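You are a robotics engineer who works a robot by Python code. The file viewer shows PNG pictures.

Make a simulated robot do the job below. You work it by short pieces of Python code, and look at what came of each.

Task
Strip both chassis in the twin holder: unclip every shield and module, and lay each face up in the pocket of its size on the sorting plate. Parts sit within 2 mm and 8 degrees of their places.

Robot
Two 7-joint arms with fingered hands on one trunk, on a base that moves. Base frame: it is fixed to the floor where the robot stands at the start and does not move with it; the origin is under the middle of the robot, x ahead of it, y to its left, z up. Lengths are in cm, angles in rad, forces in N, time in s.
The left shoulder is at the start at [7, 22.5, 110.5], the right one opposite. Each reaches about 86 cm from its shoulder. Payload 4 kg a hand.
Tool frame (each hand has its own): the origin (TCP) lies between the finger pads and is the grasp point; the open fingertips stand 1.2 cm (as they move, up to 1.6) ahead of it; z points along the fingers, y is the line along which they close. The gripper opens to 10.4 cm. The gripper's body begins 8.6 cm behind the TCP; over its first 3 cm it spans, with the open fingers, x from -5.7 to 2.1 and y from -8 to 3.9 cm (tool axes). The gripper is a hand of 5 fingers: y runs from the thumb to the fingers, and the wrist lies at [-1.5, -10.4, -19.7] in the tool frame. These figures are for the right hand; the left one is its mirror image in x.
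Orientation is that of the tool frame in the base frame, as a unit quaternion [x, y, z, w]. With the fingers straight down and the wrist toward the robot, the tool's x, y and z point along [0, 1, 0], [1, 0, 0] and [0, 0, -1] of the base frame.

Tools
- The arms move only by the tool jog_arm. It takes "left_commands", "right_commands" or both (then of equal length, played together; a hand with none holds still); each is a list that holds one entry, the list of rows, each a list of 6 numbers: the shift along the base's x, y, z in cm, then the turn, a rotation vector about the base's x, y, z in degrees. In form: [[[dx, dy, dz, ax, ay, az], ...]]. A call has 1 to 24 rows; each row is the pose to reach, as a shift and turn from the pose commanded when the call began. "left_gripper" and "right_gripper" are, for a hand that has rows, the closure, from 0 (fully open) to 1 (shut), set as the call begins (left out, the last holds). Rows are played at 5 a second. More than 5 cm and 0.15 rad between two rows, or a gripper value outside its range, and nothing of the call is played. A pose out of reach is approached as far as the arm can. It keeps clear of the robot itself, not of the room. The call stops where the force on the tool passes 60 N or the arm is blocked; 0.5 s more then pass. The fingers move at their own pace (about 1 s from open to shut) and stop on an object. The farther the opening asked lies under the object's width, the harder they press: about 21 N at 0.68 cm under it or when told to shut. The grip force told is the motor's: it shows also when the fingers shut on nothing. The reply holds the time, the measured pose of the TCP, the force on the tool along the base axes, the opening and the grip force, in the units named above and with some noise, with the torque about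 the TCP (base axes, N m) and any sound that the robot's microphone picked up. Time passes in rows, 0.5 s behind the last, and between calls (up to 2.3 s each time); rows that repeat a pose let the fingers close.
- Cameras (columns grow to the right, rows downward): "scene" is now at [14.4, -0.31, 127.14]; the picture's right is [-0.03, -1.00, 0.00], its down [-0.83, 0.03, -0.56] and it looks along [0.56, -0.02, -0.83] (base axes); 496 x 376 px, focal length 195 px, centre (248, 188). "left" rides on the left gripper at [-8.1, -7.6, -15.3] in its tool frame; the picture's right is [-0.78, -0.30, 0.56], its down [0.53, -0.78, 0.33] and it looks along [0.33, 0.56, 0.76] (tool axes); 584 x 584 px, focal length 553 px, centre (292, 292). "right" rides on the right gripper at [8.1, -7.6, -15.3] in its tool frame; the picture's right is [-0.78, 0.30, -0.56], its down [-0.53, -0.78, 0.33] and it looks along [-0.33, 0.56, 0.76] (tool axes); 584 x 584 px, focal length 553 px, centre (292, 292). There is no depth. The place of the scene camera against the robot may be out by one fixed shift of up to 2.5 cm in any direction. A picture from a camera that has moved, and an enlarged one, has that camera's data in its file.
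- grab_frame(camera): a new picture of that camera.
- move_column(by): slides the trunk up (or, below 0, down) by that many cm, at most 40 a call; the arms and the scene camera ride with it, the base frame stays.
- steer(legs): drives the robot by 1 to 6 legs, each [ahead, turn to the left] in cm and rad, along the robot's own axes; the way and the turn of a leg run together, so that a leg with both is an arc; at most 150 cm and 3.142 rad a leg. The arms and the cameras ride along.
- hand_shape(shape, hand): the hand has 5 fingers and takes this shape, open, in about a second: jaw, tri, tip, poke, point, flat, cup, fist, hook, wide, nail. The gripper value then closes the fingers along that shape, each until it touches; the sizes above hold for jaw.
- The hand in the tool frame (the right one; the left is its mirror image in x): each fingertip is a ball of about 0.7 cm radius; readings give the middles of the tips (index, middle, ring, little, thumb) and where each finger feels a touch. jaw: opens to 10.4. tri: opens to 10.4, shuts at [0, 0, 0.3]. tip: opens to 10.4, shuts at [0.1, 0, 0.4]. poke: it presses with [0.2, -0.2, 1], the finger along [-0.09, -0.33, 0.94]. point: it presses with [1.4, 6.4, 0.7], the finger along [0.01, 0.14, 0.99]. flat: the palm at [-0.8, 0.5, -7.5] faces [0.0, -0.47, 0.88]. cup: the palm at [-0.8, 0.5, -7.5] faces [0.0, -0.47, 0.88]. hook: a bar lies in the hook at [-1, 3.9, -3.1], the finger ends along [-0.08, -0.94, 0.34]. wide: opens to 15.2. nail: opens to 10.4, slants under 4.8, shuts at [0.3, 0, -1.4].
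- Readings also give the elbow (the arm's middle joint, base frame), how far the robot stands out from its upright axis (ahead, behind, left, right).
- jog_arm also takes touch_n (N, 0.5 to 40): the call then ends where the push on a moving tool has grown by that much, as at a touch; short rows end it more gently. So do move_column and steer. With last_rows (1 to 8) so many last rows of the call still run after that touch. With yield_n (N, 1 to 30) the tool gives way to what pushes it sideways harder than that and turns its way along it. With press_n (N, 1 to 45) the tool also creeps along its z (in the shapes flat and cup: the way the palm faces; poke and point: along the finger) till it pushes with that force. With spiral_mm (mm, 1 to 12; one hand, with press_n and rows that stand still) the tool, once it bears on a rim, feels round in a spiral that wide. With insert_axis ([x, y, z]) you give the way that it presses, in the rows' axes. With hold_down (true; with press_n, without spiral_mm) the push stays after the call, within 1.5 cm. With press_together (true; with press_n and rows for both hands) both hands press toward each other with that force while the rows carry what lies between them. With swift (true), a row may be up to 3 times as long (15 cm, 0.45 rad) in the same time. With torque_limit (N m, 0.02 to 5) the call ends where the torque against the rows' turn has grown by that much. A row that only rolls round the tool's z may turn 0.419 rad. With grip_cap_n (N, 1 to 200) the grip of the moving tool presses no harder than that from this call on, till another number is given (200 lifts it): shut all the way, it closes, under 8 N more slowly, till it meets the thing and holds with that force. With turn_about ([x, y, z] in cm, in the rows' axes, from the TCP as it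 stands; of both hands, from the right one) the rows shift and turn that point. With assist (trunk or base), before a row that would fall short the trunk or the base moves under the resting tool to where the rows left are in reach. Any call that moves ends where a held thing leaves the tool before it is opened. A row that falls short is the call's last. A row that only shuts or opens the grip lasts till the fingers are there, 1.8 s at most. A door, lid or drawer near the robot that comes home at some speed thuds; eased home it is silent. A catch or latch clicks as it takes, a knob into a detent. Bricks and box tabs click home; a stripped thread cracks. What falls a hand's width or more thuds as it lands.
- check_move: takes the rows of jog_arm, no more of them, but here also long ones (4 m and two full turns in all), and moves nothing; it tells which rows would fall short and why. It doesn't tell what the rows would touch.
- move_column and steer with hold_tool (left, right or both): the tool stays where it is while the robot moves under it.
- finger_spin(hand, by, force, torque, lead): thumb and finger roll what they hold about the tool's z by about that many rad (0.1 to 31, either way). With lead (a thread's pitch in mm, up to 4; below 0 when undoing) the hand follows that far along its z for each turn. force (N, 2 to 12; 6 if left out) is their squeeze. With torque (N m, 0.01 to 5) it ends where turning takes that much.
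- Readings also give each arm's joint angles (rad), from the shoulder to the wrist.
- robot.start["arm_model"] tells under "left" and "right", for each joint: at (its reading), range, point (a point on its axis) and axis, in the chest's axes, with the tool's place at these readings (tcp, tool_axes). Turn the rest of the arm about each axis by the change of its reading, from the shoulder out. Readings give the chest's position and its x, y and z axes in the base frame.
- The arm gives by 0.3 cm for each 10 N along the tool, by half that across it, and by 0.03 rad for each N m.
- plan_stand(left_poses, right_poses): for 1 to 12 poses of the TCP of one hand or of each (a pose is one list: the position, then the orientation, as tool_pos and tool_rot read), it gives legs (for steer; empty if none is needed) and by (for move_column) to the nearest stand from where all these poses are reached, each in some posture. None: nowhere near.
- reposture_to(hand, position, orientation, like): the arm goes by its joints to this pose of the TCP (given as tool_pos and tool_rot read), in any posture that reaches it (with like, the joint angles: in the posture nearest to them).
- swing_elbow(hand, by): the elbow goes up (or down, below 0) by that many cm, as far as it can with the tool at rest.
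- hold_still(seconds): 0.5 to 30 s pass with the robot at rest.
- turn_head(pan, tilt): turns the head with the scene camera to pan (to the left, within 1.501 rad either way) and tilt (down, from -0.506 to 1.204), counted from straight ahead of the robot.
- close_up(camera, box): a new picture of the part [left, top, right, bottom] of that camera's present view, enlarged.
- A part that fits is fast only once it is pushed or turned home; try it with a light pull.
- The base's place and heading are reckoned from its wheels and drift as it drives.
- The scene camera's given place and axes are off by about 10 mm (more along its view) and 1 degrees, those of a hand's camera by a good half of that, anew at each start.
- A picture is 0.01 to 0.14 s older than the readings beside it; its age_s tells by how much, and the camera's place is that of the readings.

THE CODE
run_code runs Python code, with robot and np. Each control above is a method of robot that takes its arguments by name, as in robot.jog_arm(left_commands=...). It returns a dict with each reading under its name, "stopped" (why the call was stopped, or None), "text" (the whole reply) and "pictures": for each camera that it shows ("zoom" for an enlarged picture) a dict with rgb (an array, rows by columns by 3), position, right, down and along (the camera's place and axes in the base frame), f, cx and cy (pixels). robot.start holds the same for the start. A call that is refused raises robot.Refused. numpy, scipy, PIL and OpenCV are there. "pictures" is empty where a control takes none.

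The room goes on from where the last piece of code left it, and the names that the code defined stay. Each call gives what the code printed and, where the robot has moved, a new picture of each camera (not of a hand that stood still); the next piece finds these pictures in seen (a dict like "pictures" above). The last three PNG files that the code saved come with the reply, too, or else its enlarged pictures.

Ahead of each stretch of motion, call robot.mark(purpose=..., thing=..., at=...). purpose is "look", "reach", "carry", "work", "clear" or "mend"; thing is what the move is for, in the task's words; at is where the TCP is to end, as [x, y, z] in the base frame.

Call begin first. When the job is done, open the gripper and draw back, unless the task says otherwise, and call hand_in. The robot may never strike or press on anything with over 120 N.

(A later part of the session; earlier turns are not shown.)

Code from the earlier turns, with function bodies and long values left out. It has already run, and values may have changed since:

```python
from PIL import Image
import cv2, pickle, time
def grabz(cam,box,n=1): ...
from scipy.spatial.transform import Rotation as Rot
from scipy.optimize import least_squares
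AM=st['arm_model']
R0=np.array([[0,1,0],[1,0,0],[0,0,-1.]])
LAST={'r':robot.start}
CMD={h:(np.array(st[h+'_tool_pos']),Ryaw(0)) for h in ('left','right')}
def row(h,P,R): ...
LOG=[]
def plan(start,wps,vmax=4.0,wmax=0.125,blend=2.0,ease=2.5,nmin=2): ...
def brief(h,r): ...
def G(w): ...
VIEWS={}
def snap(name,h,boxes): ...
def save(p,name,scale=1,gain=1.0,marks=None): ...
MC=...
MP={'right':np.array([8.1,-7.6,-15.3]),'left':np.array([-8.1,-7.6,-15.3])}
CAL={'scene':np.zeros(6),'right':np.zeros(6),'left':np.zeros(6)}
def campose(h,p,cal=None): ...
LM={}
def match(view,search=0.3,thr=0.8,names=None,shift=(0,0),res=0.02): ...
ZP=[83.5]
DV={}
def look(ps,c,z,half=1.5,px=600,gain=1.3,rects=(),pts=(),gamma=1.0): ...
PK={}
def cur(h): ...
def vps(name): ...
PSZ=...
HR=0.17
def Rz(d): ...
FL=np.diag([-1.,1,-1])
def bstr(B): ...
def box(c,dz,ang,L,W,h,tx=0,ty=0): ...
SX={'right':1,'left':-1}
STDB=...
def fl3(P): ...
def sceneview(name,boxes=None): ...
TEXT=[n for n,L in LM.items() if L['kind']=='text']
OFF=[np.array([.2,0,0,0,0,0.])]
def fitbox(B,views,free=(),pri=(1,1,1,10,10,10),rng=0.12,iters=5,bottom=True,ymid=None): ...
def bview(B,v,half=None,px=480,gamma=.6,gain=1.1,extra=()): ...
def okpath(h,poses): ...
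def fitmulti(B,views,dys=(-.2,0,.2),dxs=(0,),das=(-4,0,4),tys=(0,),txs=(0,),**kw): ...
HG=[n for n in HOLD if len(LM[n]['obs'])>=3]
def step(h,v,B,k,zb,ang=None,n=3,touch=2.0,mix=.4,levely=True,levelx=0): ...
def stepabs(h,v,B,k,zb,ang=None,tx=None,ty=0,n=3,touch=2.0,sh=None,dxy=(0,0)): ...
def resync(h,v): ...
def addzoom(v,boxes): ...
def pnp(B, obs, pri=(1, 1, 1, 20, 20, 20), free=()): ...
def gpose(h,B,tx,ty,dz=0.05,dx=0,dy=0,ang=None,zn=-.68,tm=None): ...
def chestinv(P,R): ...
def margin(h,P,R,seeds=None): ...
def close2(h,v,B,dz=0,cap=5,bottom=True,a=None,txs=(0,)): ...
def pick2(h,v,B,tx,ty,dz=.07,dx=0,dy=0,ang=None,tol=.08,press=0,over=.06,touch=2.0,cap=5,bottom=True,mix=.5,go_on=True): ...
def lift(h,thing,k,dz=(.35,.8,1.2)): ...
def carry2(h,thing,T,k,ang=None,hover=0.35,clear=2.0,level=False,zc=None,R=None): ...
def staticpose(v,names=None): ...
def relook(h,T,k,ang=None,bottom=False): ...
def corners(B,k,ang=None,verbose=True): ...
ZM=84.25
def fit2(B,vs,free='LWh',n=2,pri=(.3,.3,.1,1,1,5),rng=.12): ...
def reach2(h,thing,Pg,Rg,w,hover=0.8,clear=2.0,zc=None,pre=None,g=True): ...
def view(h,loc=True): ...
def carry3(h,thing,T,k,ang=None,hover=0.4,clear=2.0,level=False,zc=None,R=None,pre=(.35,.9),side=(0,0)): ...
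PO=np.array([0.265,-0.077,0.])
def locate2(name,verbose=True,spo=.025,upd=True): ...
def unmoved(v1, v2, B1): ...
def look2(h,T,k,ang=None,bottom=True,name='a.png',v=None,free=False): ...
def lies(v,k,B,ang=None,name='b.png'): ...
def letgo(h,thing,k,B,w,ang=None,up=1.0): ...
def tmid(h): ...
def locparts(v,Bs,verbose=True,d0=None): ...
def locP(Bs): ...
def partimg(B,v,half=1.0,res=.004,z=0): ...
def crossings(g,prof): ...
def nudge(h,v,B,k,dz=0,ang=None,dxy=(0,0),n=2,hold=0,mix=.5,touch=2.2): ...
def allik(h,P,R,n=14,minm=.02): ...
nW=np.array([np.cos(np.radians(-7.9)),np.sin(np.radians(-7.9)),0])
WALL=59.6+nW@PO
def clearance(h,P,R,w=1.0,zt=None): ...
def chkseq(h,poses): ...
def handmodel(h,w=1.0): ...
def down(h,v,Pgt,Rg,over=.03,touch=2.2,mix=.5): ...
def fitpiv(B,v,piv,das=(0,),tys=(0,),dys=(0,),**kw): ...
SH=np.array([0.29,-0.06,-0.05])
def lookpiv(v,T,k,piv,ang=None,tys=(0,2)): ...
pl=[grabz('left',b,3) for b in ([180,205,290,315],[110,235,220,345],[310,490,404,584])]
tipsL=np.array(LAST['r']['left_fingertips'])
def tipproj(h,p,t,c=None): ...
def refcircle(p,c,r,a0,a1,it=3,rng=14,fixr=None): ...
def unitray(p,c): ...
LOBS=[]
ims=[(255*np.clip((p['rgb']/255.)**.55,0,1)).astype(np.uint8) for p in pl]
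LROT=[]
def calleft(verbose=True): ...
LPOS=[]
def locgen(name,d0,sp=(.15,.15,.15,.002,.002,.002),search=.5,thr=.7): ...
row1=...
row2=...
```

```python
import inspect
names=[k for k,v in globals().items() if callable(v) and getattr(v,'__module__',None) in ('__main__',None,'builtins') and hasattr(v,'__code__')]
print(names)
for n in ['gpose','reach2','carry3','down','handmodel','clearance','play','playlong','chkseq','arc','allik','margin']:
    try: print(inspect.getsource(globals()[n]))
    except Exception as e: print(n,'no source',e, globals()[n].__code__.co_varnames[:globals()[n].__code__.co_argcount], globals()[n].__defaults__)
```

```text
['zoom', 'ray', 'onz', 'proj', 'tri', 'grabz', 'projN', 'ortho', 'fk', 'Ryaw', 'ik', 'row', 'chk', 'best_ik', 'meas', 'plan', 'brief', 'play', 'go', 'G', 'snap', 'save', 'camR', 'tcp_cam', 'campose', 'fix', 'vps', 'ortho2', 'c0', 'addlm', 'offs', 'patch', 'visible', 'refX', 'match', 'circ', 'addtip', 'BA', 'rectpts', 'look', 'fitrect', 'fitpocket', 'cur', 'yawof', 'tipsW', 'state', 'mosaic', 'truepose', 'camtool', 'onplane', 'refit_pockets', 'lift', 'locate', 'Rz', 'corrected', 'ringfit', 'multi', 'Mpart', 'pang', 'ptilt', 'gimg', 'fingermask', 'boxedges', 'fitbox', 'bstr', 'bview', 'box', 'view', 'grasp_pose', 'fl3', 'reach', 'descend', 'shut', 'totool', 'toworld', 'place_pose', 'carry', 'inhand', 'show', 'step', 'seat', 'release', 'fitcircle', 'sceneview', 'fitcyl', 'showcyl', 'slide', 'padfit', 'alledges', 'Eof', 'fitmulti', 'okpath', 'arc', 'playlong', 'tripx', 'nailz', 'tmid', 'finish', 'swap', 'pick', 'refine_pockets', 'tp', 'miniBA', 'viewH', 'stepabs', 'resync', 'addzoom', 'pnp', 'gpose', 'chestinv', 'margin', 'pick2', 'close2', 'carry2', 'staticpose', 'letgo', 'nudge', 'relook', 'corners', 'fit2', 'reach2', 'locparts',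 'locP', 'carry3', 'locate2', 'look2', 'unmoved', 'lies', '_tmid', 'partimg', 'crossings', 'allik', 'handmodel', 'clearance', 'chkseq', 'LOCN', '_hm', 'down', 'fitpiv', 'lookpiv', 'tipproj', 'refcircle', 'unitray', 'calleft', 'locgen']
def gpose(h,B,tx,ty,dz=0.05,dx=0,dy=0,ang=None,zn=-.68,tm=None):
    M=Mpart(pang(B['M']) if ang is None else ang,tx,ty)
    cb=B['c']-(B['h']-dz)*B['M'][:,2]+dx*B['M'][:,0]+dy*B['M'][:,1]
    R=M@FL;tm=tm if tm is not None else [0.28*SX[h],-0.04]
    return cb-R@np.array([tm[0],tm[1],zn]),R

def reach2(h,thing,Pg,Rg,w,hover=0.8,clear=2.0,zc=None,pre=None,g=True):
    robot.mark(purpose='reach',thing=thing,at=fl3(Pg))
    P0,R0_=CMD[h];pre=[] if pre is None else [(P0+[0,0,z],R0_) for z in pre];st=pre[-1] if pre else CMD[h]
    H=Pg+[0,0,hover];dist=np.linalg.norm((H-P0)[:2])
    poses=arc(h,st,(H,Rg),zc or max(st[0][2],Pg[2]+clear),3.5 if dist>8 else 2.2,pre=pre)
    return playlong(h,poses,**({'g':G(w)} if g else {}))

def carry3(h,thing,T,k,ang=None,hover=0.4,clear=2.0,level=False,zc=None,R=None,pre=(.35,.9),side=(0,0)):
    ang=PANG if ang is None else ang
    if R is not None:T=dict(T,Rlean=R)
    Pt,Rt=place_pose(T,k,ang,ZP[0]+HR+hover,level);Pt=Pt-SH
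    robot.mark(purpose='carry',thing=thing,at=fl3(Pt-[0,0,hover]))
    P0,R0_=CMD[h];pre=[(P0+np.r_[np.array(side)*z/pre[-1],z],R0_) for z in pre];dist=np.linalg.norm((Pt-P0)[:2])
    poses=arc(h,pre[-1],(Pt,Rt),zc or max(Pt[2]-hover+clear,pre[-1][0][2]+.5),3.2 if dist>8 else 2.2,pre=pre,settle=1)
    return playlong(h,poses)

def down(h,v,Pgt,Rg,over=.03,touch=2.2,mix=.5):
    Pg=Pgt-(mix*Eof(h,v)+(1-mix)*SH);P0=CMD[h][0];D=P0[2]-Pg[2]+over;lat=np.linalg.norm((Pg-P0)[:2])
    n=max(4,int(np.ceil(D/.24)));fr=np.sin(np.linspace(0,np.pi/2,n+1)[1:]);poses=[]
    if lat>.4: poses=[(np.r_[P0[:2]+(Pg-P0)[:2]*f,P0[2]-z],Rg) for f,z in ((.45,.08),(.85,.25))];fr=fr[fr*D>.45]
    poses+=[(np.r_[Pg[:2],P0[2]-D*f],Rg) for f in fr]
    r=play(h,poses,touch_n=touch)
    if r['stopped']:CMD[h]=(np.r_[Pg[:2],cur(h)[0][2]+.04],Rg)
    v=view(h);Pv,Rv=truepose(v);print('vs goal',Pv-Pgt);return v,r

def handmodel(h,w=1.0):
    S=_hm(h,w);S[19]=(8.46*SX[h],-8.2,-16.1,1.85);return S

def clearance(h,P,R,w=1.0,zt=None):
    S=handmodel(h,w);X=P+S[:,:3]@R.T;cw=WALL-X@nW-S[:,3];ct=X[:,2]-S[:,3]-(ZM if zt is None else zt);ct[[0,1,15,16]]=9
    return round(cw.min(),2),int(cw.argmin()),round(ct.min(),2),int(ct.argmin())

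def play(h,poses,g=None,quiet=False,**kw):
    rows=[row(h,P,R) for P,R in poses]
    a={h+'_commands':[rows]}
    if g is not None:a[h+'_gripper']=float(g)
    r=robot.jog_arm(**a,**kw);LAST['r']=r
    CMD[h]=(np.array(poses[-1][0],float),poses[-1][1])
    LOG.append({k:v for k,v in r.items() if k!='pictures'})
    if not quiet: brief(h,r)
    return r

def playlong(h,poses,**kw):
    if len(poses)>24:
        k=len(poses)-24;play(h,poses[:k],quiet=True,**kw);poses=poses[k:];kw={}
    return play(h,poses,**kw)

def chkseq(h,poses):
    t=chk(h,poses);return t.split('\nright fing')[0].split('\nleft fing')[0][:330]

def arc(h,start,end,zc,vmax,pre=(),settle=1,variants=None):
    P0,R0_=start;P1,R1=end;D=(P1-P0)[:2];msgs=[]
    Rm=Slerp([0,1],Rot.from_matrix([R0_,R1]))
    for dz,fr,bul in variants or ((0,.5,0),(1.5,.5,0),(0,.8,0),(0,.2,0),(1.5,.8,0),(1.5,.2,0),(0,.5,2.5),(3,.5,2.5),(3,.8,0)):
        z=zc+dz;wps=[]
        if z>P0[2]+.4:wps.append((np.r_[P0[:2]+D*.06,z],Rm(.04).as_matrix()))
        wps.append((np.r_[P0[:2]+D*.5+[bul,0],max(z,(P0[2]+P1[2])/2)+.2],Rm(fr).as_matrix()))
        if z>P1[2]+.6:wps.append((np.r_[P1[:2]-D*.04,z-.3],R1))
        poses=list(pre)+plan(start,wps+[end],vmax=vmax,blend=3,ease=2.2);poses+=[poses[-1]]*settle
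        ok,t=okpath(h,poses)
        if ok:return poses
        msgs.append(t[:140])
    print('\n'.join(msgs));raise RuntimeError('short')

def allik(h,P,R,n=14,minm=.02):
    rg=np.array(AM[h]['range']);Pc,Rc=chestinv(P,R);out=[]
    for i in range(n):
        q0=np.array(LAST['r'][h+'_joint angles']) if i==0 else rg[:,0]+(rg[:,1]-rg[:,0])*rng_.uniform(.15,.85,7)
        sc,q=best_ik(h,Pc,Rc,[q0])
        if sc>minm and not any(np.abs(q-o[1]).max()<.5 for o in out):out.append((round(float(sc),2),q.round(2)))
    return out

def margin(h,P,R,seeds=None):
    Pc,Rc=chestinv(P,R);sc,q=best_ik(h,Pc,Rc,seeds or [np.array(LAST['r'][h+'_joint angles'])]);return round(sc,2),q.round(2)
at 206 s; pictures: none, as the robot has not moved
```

```python
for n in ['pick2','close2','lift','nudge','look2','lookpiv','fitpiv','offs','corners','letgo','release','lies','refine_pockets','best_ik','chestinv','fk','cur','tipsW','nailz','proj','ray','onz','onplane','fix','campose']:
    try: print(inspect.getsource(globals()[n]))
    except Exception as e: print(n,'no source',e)
print(PK);print(PSZ);print(SH,OFF,PO,SX,FL);print({k:bstr(b) for k,b in STDB.items()});print(CAL);print(nW,WALL,ZP,ZM)
```

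```text
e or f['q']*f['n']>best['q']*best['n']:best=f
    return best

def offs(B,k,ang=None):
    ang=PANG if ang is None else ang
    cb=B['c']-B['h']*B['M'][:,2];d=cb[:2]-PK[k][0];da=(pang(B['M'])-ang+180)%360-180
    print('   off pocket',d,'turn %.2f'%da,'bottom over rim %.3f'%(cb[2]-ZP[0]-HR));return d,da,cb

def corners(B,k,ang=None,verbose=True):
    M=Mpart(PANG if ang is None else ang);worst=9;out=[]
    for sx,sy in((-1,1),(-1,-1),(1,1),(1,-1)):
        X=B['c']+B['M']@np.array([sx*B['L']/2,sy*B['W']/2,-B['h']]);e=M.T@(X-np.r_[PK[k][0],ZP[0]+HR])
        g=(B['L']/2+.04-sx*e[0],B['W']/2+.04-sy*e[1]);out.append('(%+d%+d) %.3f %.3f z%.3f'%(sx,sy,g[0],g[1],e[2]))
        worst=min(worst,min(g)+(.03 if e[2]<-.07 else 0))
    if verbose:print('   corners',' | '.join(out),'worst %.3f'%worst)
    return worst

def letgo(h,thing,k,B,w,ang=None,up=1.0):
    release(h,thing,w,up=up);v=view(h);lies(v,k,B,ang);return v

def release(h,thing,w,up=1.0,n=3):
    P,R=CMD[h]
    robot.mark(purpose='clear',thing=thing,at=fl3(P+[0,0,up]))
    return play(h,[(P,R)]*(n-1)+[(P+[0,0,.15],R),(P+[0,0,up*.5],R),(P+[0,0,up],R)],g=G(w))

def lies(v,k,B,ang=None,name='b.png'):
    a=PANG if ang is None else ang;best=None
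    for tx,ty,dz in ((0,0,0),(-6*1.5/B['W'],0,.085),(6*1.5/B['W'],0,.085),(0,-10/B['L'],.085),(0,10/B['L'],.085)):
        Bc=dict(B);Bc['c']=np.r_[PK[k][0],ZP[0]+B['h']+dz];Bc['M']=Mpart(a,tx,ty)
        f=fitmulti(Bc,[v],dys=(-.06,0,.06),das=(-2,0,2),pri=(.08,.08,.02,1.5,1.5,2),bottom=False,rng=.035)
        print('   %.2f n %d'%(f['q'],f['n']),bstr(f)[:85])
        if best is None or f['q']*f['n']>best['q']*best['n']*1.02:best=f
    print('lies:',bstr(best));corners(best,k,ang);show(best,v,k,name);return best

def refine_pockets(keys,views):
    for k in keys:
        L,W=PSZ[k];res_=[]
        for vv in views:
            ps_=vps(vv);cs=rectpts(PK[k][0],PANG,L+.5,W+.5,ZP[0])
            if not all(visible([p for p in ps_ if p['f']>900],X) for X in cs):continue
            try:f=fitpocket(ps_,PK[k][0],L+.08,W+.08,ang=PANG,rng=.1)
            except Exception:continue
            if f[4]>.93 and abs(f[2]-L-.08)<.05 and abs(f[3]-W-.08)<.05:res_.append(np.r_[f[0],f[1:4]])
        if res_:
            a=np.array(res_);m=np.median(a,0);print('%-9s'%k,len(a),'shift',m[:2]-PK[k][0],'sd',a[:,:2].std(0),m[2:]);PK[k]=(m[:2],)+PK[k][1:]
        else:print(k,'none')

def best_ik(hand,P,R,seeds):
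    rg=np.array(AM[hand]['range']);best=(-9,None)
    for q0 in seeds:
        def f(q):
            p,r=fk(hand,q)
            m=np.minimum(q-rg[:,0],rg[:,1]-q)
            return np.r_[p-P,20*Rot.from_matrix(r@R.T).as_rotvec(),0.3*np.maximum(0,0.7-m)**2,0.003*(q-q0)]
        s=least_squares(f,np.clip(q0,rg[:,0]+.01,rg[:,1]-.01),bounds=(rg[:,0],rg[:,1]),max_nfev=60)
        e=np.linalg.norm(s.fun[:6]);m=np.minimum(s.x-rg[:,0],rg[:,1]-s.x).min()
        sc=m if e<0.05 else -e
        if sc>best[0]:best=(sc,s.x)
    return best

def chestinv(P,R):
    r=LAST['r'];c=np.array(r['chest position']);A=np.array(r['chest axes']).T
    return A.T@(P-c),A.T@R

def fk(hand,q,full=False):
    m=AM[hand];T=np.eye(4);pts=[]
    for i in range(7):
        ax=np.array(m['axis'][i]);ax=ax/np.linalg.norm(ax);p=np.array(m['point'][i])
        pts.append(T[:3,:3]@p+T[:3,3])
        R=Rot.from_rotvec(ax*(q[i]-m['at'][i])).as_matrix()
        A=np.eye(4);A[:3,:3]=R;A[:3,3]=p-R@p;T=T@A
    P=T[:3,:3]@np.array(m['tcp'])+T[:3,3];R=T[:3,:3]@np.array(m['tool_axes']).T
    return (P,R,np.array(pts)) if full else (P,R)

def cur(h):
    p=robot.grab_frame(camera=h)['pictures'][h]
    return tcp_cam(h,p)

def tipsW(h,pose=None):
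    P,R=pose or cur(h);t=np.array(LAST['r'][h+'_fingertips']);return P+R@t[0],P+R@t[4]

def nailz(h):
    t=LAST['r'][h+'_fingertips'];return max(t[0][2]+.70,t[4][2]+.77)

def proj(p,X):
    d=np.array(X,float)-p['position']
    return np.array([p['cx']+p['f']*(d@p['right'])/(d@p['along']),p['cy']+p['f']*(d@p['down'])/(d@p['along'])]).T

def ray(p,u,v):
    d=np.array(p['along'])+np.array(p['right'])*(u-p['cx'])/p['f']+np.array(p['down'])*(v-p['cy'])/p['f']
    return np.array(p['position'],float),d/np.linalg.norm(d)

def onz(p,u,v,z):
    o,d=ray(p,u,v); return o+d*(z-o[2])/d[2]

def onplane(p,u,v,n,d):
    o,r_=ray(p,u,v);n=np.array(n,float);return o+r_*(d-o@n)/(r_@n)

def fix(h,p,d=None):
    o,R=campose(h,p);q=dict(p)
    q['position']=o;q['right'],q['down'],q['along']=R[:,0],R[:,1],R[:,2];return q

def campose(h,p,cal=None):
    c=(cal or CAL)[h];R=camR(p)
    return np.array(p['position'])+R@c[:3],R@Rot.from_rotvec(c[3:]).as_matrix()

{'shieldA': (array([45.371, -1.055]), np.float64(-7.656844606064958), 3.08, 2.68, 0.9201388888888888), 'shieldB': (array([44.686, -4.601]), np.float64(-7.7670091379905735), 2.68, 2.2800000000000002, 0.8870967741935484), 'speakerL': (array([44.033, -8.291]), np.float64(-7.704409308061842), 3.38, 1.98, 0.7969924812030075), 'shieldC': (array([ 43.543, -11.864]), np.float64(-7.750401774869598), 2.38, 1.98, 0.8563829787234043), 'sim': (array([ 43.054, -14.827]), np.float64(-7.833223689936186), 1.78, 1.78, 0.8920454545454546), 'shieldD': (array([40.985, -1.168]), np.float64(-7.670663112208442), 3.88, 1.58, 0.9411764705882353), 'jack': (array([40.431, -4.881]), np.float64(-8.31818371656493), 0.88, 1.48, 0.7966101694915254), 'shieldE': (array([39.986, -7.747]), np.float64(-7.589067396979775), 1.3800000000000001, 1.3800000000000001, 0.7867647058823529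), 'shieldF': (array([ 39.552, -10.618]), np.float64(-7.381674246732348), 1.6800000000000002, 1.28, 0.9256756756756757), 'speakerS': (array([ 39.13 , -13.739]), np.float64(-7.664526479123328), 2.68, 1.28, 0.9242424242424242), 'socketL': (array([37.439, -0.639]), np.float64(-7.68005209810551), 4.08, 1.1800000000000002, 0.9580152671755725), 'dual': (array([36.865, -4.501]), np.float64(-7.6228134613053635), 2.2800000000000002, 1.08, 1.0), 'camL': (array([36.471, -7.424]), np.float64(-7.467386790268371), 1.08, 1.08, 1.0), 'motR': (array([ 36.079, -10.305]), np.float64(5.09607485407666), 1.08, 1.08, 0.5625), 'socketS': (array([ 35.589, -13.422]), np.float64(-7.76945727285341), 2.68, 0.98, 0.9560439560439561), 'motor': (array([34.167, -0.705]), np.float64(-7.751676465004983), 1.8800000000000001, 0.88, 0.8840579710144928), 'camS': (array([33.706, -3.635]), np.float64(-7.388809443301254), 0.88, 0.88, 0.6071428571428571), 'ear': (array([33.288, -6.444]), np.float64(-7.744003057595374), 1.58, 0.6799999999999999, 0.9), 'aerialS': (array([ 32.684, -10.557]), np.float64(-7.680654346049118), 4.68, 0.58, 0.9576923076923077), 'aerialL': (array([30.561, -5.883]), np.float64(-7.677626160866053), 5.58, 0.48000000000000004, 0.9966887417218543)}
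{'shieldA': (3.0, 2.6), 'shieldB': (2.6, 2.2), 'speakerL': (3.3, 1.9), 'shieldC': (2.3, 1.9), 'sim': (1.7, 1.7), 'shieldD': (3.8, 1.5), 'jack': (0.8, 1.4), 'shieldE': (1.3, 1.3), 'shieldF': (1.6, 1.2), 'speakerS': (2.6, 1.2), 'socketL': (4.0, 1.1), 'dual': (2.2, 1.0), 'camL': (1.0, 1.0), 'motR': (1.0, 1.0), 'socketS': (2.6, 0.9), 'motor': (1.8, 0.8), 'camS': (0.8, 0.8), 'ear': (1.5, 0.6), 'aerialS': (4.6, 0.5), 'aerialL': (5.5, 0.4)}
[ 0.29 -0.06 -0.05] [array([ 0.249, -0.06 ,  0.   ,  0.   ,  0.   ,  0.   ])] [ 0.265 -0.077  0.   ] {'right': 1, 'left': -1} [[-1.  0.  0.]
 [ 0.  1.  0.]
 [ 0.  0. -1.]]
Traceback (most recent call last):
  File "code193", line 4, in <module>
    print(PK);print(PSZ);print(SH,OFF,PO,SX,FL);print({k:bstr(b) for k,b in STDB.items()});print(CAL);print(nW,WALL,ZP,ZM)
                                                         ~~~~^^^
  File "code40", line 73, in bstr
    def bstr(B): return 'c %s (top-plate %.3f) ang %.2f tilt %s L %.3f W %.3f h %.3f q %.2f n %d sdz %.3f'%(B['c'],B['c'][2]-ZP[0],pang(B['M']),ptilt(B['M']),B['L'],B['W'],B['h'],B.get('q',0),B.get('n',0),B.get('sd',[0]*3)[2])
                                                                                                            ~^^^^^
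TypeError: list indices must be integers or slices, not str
at 206 s; pictures: none, as the robot has not moved
```

```python
p=robot.grab_frame(camera='scene')['pictures']['scene'];save(p,'a.png',scale=3)
pl=robot.grab_frame(camera='left')['pictures']['left'];save(pl,'b.png',scale=1.5)
save(look(vps('sc3'),(50,12),ZM+.3,14,1400,gamma=.7,gain=1.1),'c.png')
print(CMD)
```

```text
{'left': (array([ 55.23,  23.94, 115.71]), array([[ 0.,  1.,  0.],
       [ 1.,  0.,  0.],
       [ 0.,  0., -1.]])), 'right': (array([ 32.328, -12.16 ,  85.267]), array([[ 0.183,  0.983,  0.003],
       [ 0.983, -0.183,  0.017],
       [ 0.017,  0.   , -1.   ]]))}
at 206 s; pictures: a.png, b.png, c.png
```

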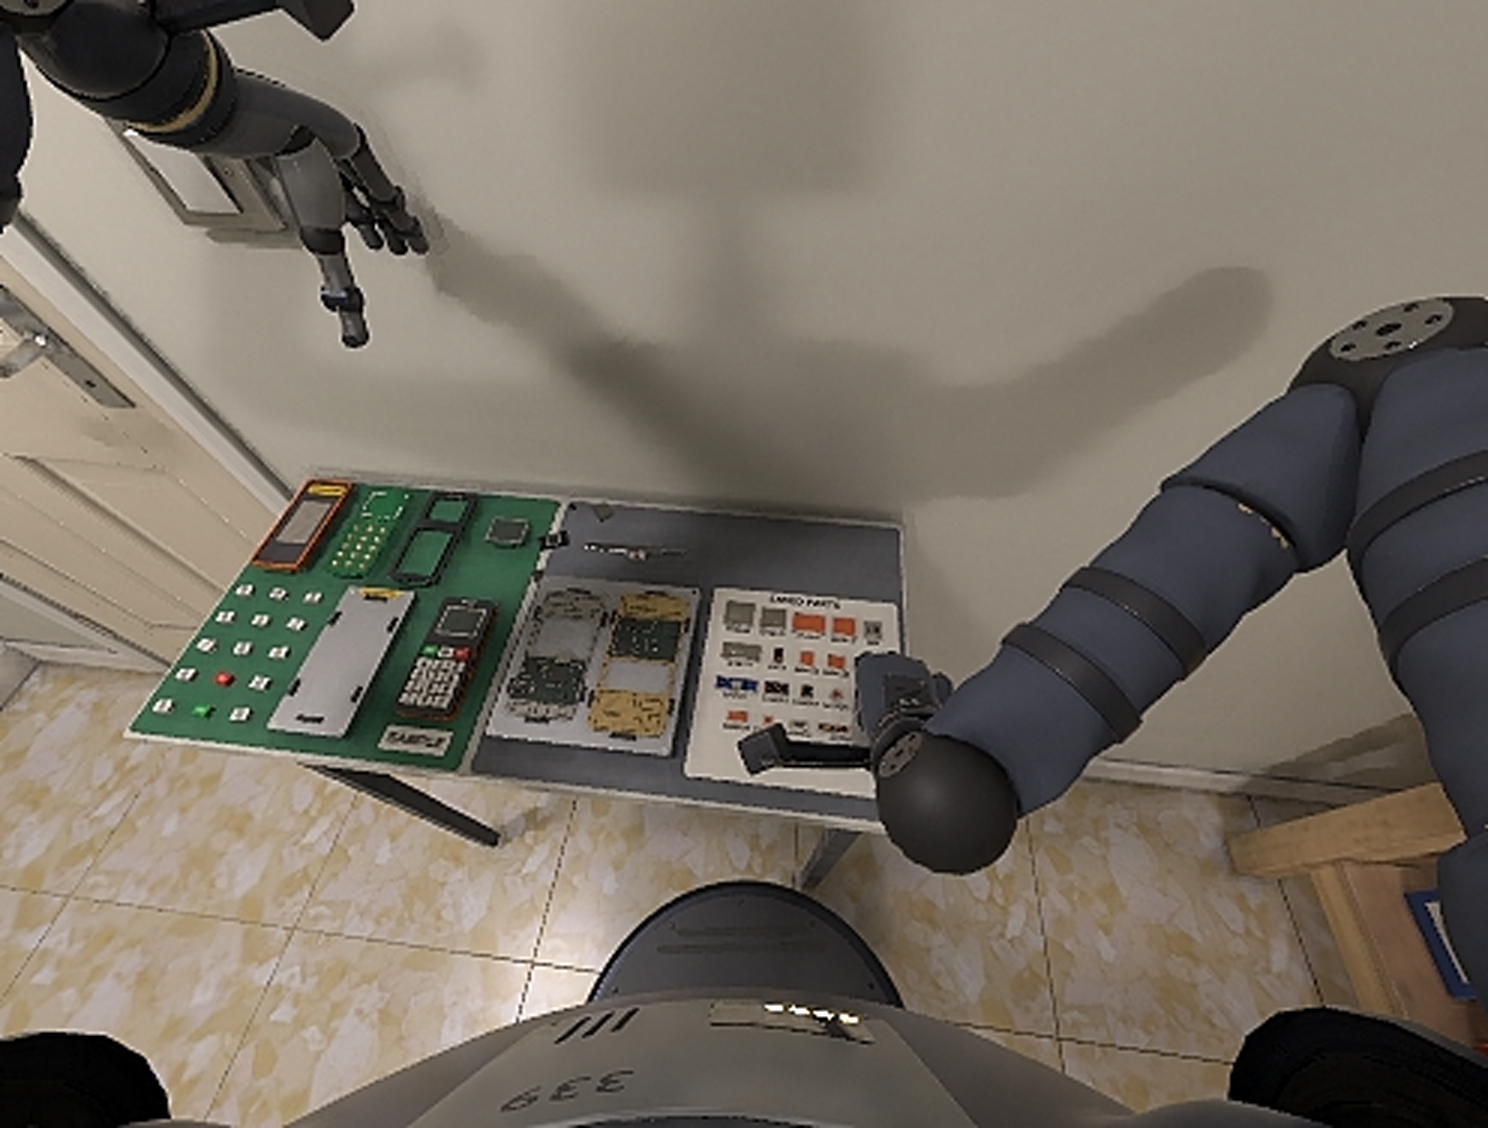

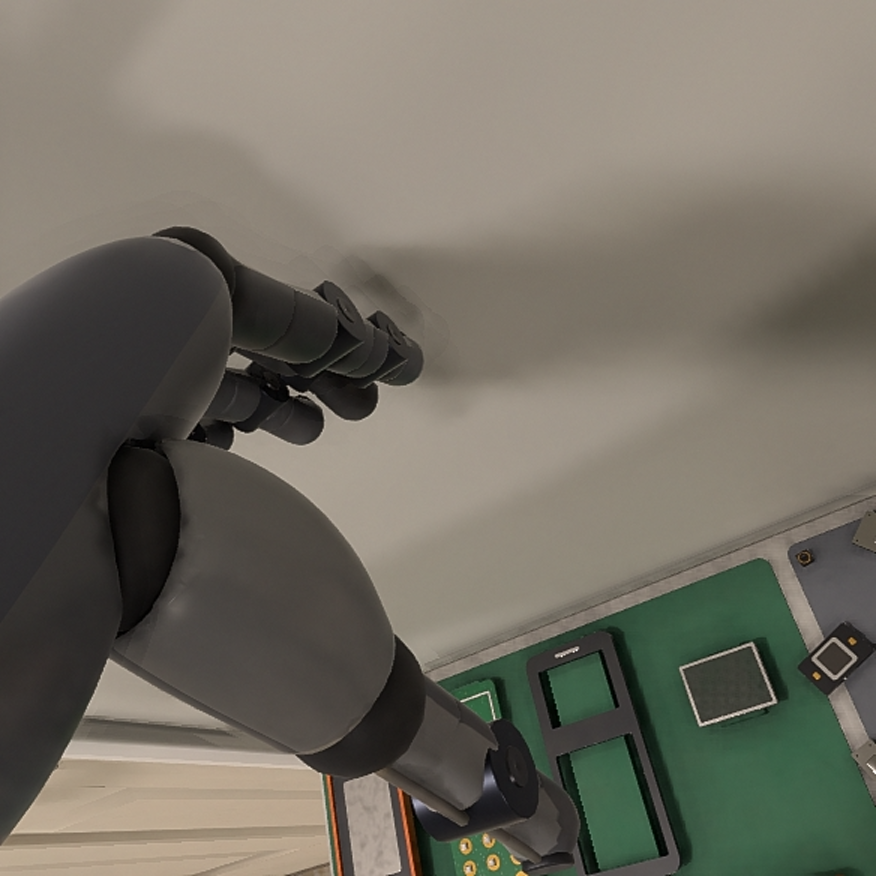

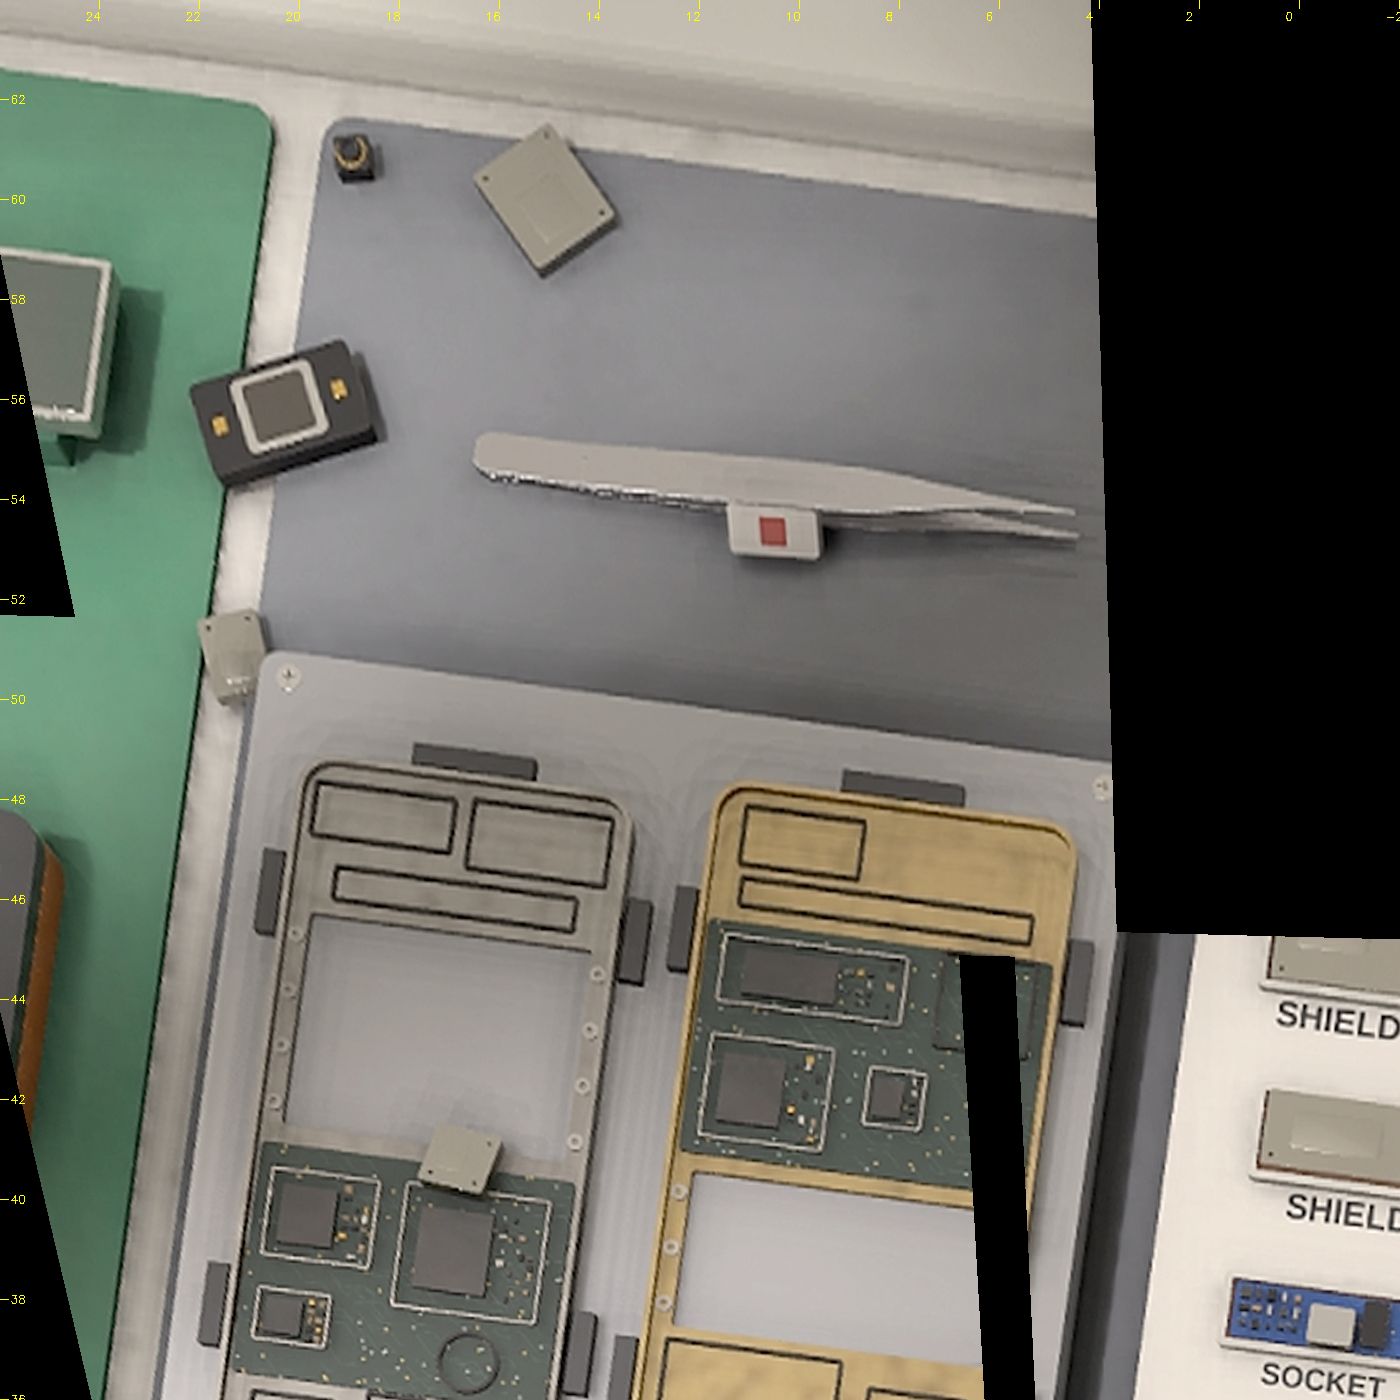

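```python
for P,yaw in (((33,-38,100),-25),((33,-36,98),-30),((35,-38,100),-35),((30,-38,100),-25)):
    print(P,yaw,margin('right',np.array(P,float),Rz(yaw)@R0))
for P,yaw in (((53,20,93),17),((55.6,20.3,85),17),((44,-8.3,85.3),-7.7),((39.5,-10.6,85.3),-7.7),((34.2,-.7,85.3),82.3),((43.5,-11.9,85.3),82.3),((33.7,-3.6,85.3),82.3)):
    print(P,yaw,margin('left',np.array(P,float),Rz(yaw)@R0))
print(AM['left']['range'])
Bs=box((55.75,20.35),ZM+.42-ZP[0],17,3.3,1.9,.4)
B=fitmulti(Bs,['sc3'],pri=(.3,.3,.03,2,2,4),rng=.1);print(bstr(B))
B=fitbox(B,['sc3'],pri=(.3,.3,.03,2,2,4),rng=.08,free='h');print(bstr(B))
save(np.hstack([bview(B,'sc3',px=700),bview(B,'l1',px=700)]),'a.png')
```

```text
(33, -38, 100) -25 (np.float64(-2.41), array([ 2.16,  1.91, -2.14,  2.51, -2.17,  1.42, -2.07]))
(33, -36, 98) -30 (np.float64(-3.24), array([ 2.03,  1.74, -2.17,  2.51, -2.25,  1.41, -1.79]))
(35, -38, 100) -35 (np.float64(-1.54), array([ 2.03,  1.72, -2.09,  2.51, -2.25,  1.5 , -1.71]))
(30, -38, 100) -25 (np.float64(-3.96), array([ 2.3 ,  2.08, -2.17,  2.51, -2.09,  1.51, -2.26]))
(53, 20, 93) 17 (np.float64(0.47), array([ 1.11,  0.85, -1.33,  2.04,  0.61, -1.52,  1.45]))
(55.6, 20.3, 85) 17 (np.float64(0.61), array([ 0.85,  0.75, -1.19,  1.84,  0.42, -1.39,  1.35]))
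(44, -8.3, 85.3) -7.7 (np.float64(0.52), array([ 1.28,  0.12, -1.84,  1.83,  0.56, -1.45,  1.76]))
(39.5, -10.6, 85.3) -7.7 (np.float64(0.42), array([ 1.28,  0.01, -1.89,  1.87,  0.57, -1.54,  1.89]))
(34.2, -0.7, 85.3) 82.3 (np.float64(-4.43), array([ 1.22, -0.01, -1.77,  1.65,  1.26, -2.01,  3.  ]))
(43.5, -11.9, 85.3) 82.3 (np.float64(0.0), array([ 1.21, -0.4 , -1.73,  0.98,  1.12, -2.  ,  2.85]))
(33.7, -3.6, 85.3) 82.3 (np.float64(-4.49), array([ 1.23, -0.12, -1.79,  1.54,  1.29, -2.01,  3.  ]))
[[-1.15192, 2.96706], [-0.40143, 2.56563], [-2.56563, 2.56563], [0.03491, 2.51327], [-2.86234, 2.86234], [-2.00713, 2.00713], [-3.00197, 3.00197]]
c [55.758 20.353 84.669] (top-plate -0.051) ang 16.69 tilt [ 0.  -0.4] L 3.300 W 1.900 h 0.400 q 1.00 n 194 sdz 0.030
c [55.753 20.349 84.669] (top-plate -0.051) ang 16.95 tilt [ 0.2 -0.4] L 3.300 W 1.900 h 0.373 q 1.00 n 191 sdz 0.030
at 206 s; pictures: a.png
```

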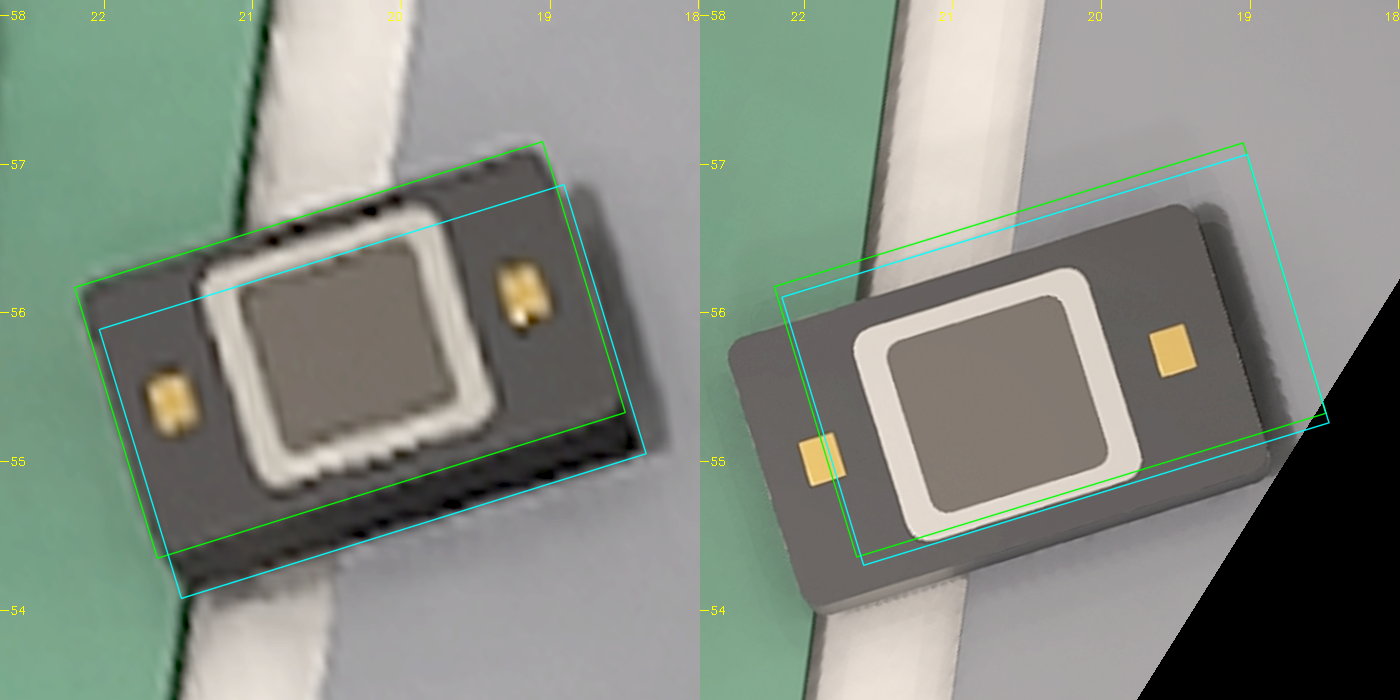

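```python
print(LAST['r']['right_joint angles'],LAST['r']['right_elbow'] if 'right_elbow' in LAST['r'] else [k for k in LAST['r']])
for P,yaw in (((42,-36,96),-25),((40,-36,92),-25),((40,-34,94),-10),((42,-38,95),-35),((38,-36,90),-20),((44,-36,98),-15)):
    print(P,yaw,margin('right',np.array(P,float),Rz(yaw)@R0))
for P,yaw in (((34.2,-.7,85.3),-97.7),((43.5,-11.9,85.3),-97.7),((33.7,-3.6,85.3),-7.7),((33.7,-3.6,85.3),-97.7),((39.5,-10.6,85.3),-97.7),((53.2,10.5,85),86),((53.2,10.5,85),-94),((51,21.3,84.7),-76),((60.1,15.1,85),-54),((60.85,18.95,85),-88),((60.85,18.95,85),92)):
    print(P,yaw,margin('left',np.array(P,float),Rz(yaw)@R0))
```

```text
[1.497, 0.438, -2.356, 2.47, -2.738, 1.649, -0.66] [37.3, -35.49, 118.32]
(42, -36, 96) -25 (np.float64(0.14), array([ 1.65,  1.5 , -1.92,  2.38, -2.42,  1.27, -1.65]))
(40, -36, 92) -25 (np.float64(0.12), array([ 1.46,  1.52, -1.9 ,  2.39, -2.58,  1.21, -1.56]))
(40, -34, 94) -10 (np.float64(0.09), array([ 1.54,  1.58, -1.9 ,  2.42, -2.48,  1.07, -1.85]))
(42, -38, 95) -35 (np.float64(0.17), array([ 1.64,  1.49, -1.94,  2.34, -2.44,  1.35, -1.5 ]))
(38, -36, 90) -20 (np.float64(0.1), array([ 1.38,  1.58, -1.92,  2.41, -2.69,  1.11, -1.59]))
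(44, -36, 98) -15 (np.float64(0.2), array([ 1.72,  1.52, -1.9 ,  2.31, -2.29,  1.16, -1.91]))
(34.2, -0.7, 85.3) -97.7 (np.float64(0.47), array([ 0.64,  0.53, -1.1 ,  2.04,  1.13, -1.23, -0.5 ]))
(43.5, -11.9, 85.3) -97.7 (np.float64(0.59), array([ 0.95,  0.19, -1.29,  1.51,  1.28, -1.09, -0.56]))
(33.7, -3.6, 85.3) -7.7 (np.float64(0.25), array([ 1.08,  0.22, -1.83,  2.18,  0.35, -1.76,  1.83]))
(33.7, -3.6, 85.3) -97.7 (np.float64(0.5), array([ 0.65,  0.45, -1.13,  2.01,  1.07, -1.24, -0.44]))
(39.5, -10.6, 85.3) -97.7 (np.float64(0.64), array([ 0.85,  0.24, -1.25,  1.69,  1.16, -1.15, -0.47]))
(53.2, 10.5, 85) 86 (np.float64(0.22), array([ 1.51,  0.14, -2.06,  1.36,  1.37, -1.68,  2.78]))
(53.2, 10.5, 85) -94 (np.float64(0.73), array([ 0.87,  0.55, -0.98,  1.41,  1.52, -1.27, -1.05]))
(51, 21.3, 84.7) -76 (np.float64(0.91), array([ 0.74,  0.88, -0.94,  1.61,  1.57, -1.08, -0.89]))
(60.1, 15.1, 85) -54 (np.float64(1.07), array([ 0.94,  0.67, -1.11,  1.42,  1.31, -0.92, -0.38]))
(60.85, 18.95, 85) -88 (np.float64(0.75), array([ 1.05,  0.56, -1.11,  1.  ,  1.75, -1.25, -1.31]))
(60.85, 18.95, 85) 92 (np.float64(0.25), array([ 1.35,  0.26, -1.76,  1.06,  1.09, -1.76,  2.47]))
at 206 s; pictures: none, as the robot has not moved
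```

```python
def play2(pl,pr,gl=None,gr=None,**kw):
    n=max(len(pl),len(pr));pl=pl+[pl[-1]]*(n-len(pl));pr=pr+[pr[-1]]*(n-len(pr))
    a=dict(left_commands=[[row('left',P,R) for P,R in pl]],right_commands=[[row('right',P,R) for P,R in pr]])
    if gl is not None:a['left_gripper']=float(gl)
    if gr is not None:a['right_gripper']=float(gr)
    r=robot.jog_arm(**a,**kw);LAST['r']=r
    CMD['left']=(np.array(pl[-1][0],float),pl[-1][1]);CMD['right']=(np.array(pr[-1][0],float),pr[-1][1])
    LOG.append({k:v for k,v in r.items() if k!='pictures'});brief('left',r);brief('right',r);return r
BS=box((55.755,20.35),ZM+.40-ZP[0],16.9,3.3,1.9,.39)
SHR=SH.copy();OFFR=OFF[0].copy()
Pg,Rg=gpose('left',BS,0,0,dz=.1,zn=-.7,tm=[0.05,-0.04]);Pg=Pg-PO
print(Pg,clearance('left',Pg+PO,Rg,2.6))
P0,R0l=CMD['left']
pl=plan(CMD['left'],[((53.3,22.5,108),Rz(5)@R0),((54.2,20.4,93),Rg),(Pg+[0,0,2.2],Rg)],vmax=3.2,blend=4,ease=2.2);pl+=[pl[-1]]
Pr,Rr=CMD['right']
pr=plan(CMD['right'],[(Pr+[1,-1,4.5],Rr),((39,-22,93),Rz(-17)@R0),((43,-37,97),Rz(-22)@R0)],vmax=3.2,blend=4,ease=2.2)
print(len(pl),len(pr),chkseq('left',pl),chkseq('right',pr))
print([clearance('left',P+PO,R,6)[0] for P,R in pl])
```

```text
[55.543 20.391 83.66 ] (np.float64(2.45), 2, np.float64(1.71), 4)
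13 12 every row is in reach right hand would fall short: row 2, 3, 4, 5, 6, 7, 8, 9 (row 2: joint 4 at its end (1 is at the shoulder); short by 0.6 cm and 0.0 rad; another posture of the arm reaches the last pose; with assist the robot looks for a place from which the rows are in reach)
[np.float64(1.9), np.float64(2.38), np.float64(3.02), np.float64(3.36), np.float64(3.36), np.float64(3.21), np.float64(3.06), np.float64(2.88), np.float64(2.55), np.float64(2.04), np.float64(1.65), np.float64(1.52), np.float64(1.52)]
at 206 s; pictures: scene
```

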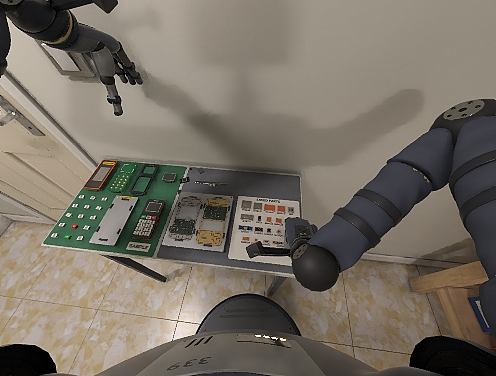

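```python
for wps in ([(Pr+[1.2,-.3,2],Rr),((39,-15,89.5),Rz(-14)@R0),((43,-25,92),Rz(-19)@R0),((44,-37,96),Rz(-22)@R0)],
            [(Pr+[1.5,-.3,1.5],Rr),((40,-14,89),Rz(-14)@R0),((44,-25,91),Rz(-19)@R0),((44,-37,95),Rz(-22)@R0)]):
    pr=plan(CMD['right'],wps,vmax=3.6,blend=4,ease=2.4);ok,t=okpath('right',pr);print(len(pr),ok,t[:200])
    if ok:break
print([P.round(1).tolist() for P,R in pr[:5]])
if ok:
    robot.mark(purpose='reach',thing='large speaker module',at=fl3(Pg))
    r=robot.hand_shape(shape='nail',hand='left');LAST['r']=r;brief('left',r)
    snap('l2','left',[[0,0,584,584],[150,170,330,350],[300,404,480,584]]);save(np.hstack([p['rgb'] for p in VIEWS['l2']['ps']]),'b.png',gain=1.3)
    r=play2(pl,pr,gl=G(2.5),grip_cap_n=5)
```

```text
12 True every row is in reach
[[32.7, -12.2, 85.9], [34.0, -12.7, 87.3], [36.8, -14.0, 88.6], [39.1, -16.1, 89.7], [40.6, -18.9, 90.5]]
t 206.7 stop None P [ 55.12  23.91 115.82] cmd-err [-0.11 -0.03  0.11] rot-err [0. 0. 0.] F [-0.6, 0.2, 0.1] w 9.78 gf 0.1 tips [0.0, 5.78, 0.26] [0.06, -5.84, 0.22] q [1.255, 0.794, -0.702, 1.918, 1.004, -1.826, 0.763]
t 212.4 stop None P [55.37 20.31 85.9 ] cmd-err [-0.173 -0.081  0.04 ] rot-err [0.04 0.25 0.19] F [-0.1, -1.0, -0.5] w 2.59 gf 0.1 tips [-0.25, 2.04, -1.4] [-0.22, -2.04, -1.42] q [0.768, 0.723, -1.056, 1.857, 0.389, -1.449, 1.262]
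   | left joints allow a turn about the tool's z of: [3.84, -1.92]
   | right joints allow a turn about the tool's z of: [5.236, -0.698]
t 212.4 stop None P [ 44.15 -37.09  96.04] cmd-err [ 0.15 -0.09  0.04] rot-err [ 0.  -0.   0.4] F [0.3, -0.5, 0.2] w 0.76 gf 0.0 tips [0.36, 1.08, -1.37] [0.29, -1.03, -1.51] q [1.866, 1.484, -2.119, 2.292, -2.372, 1.182, -1.747]
   | left joints allow a turn about the tool's z of: [3.84, -1.92]
   | right joints allow a turn about the tool's z of: [5.236, -0.698]
at 212 s; pictures: scene, right, left, b.png
```

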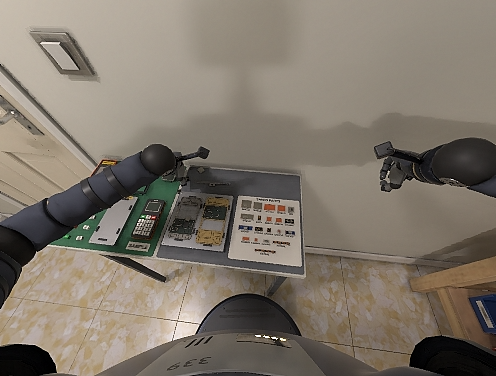

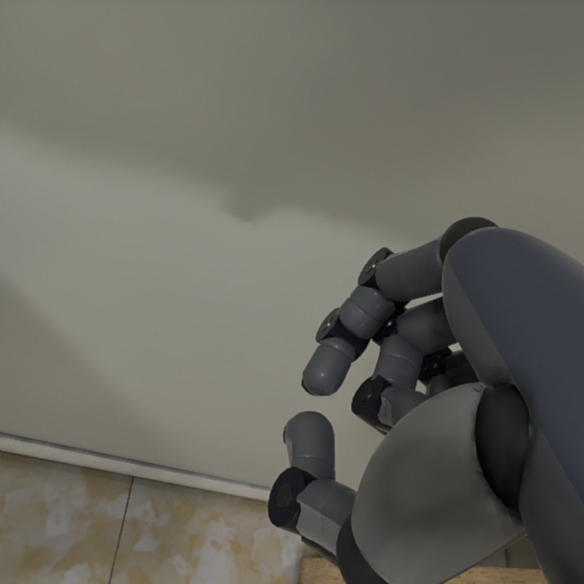

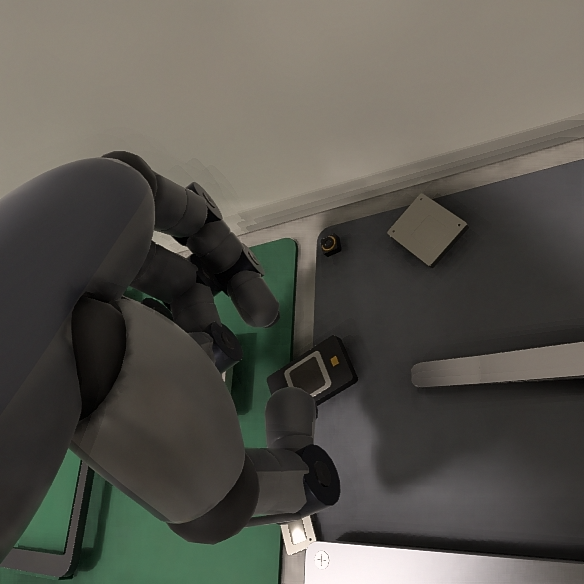

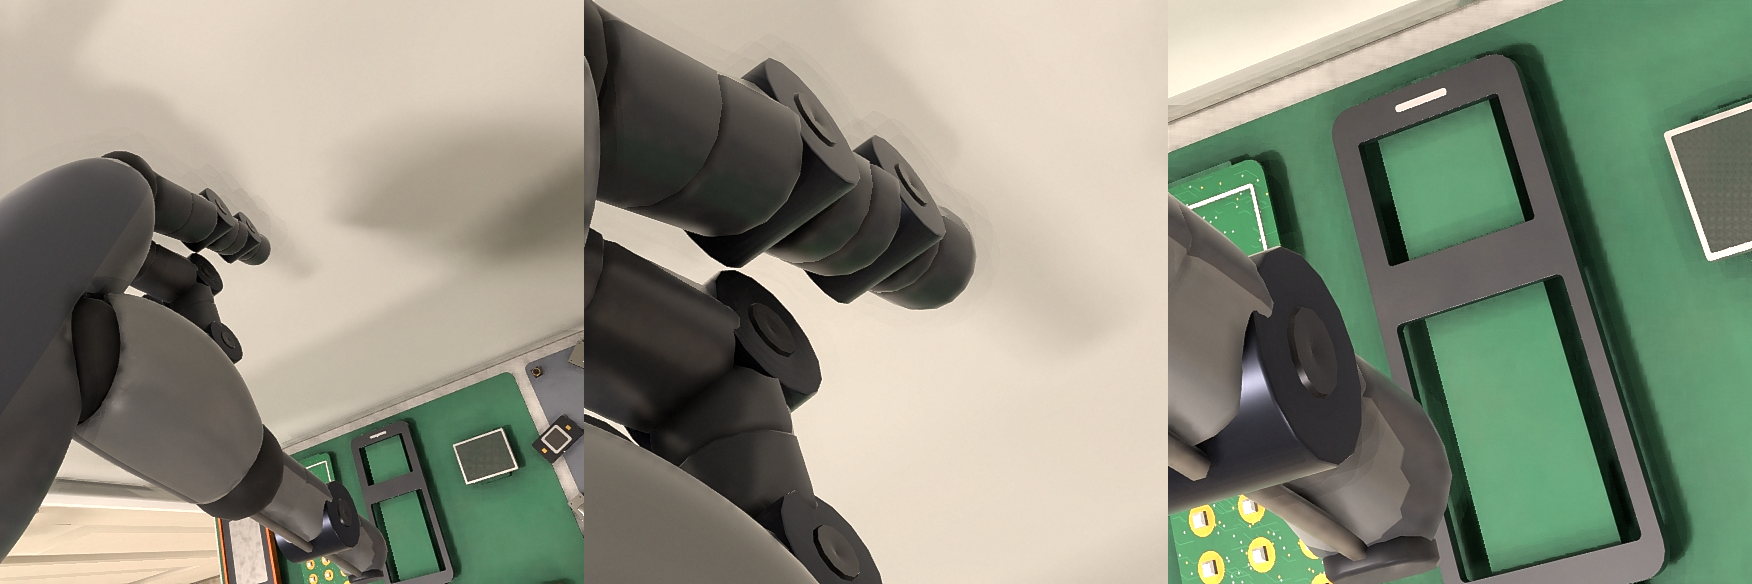

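```python
snap('l3','left',[[0,0,584,584],[215,275,365,425],[200,260,440,500],[300,170,480,350],[260,460,384,584],[384,300,584,500],[190,200,370,380]])
ps=VIEWS['l3']['ps'];save(np.vstack([np.hstack([ps[i]['rgb'] for i in (1,2,3)]),np.hstack([ps[i]['rgb'] for i in (4,5,6)])]),'a.png',gain=1.5)
sceneview('sc4',[[232,195,272,232],[265,195,305,232],[228,228,268,265],[262,232,302,269],[150,190,232,262],[180,160,250,215]])
locgen('sc4',DV['sc3'].copy())
save(look(vps('sc4'),(38.5,-7.3),ZP[0]+HR,10,1400,gamma=.9,gain=1.05),'b.png')
```

```text
sc4 44 68 med 0.003 [ 0.22  -0.091 -0.028] [ 0.008 -0.065  0.014]
at 212 s; pictures: a.png, b.png
```

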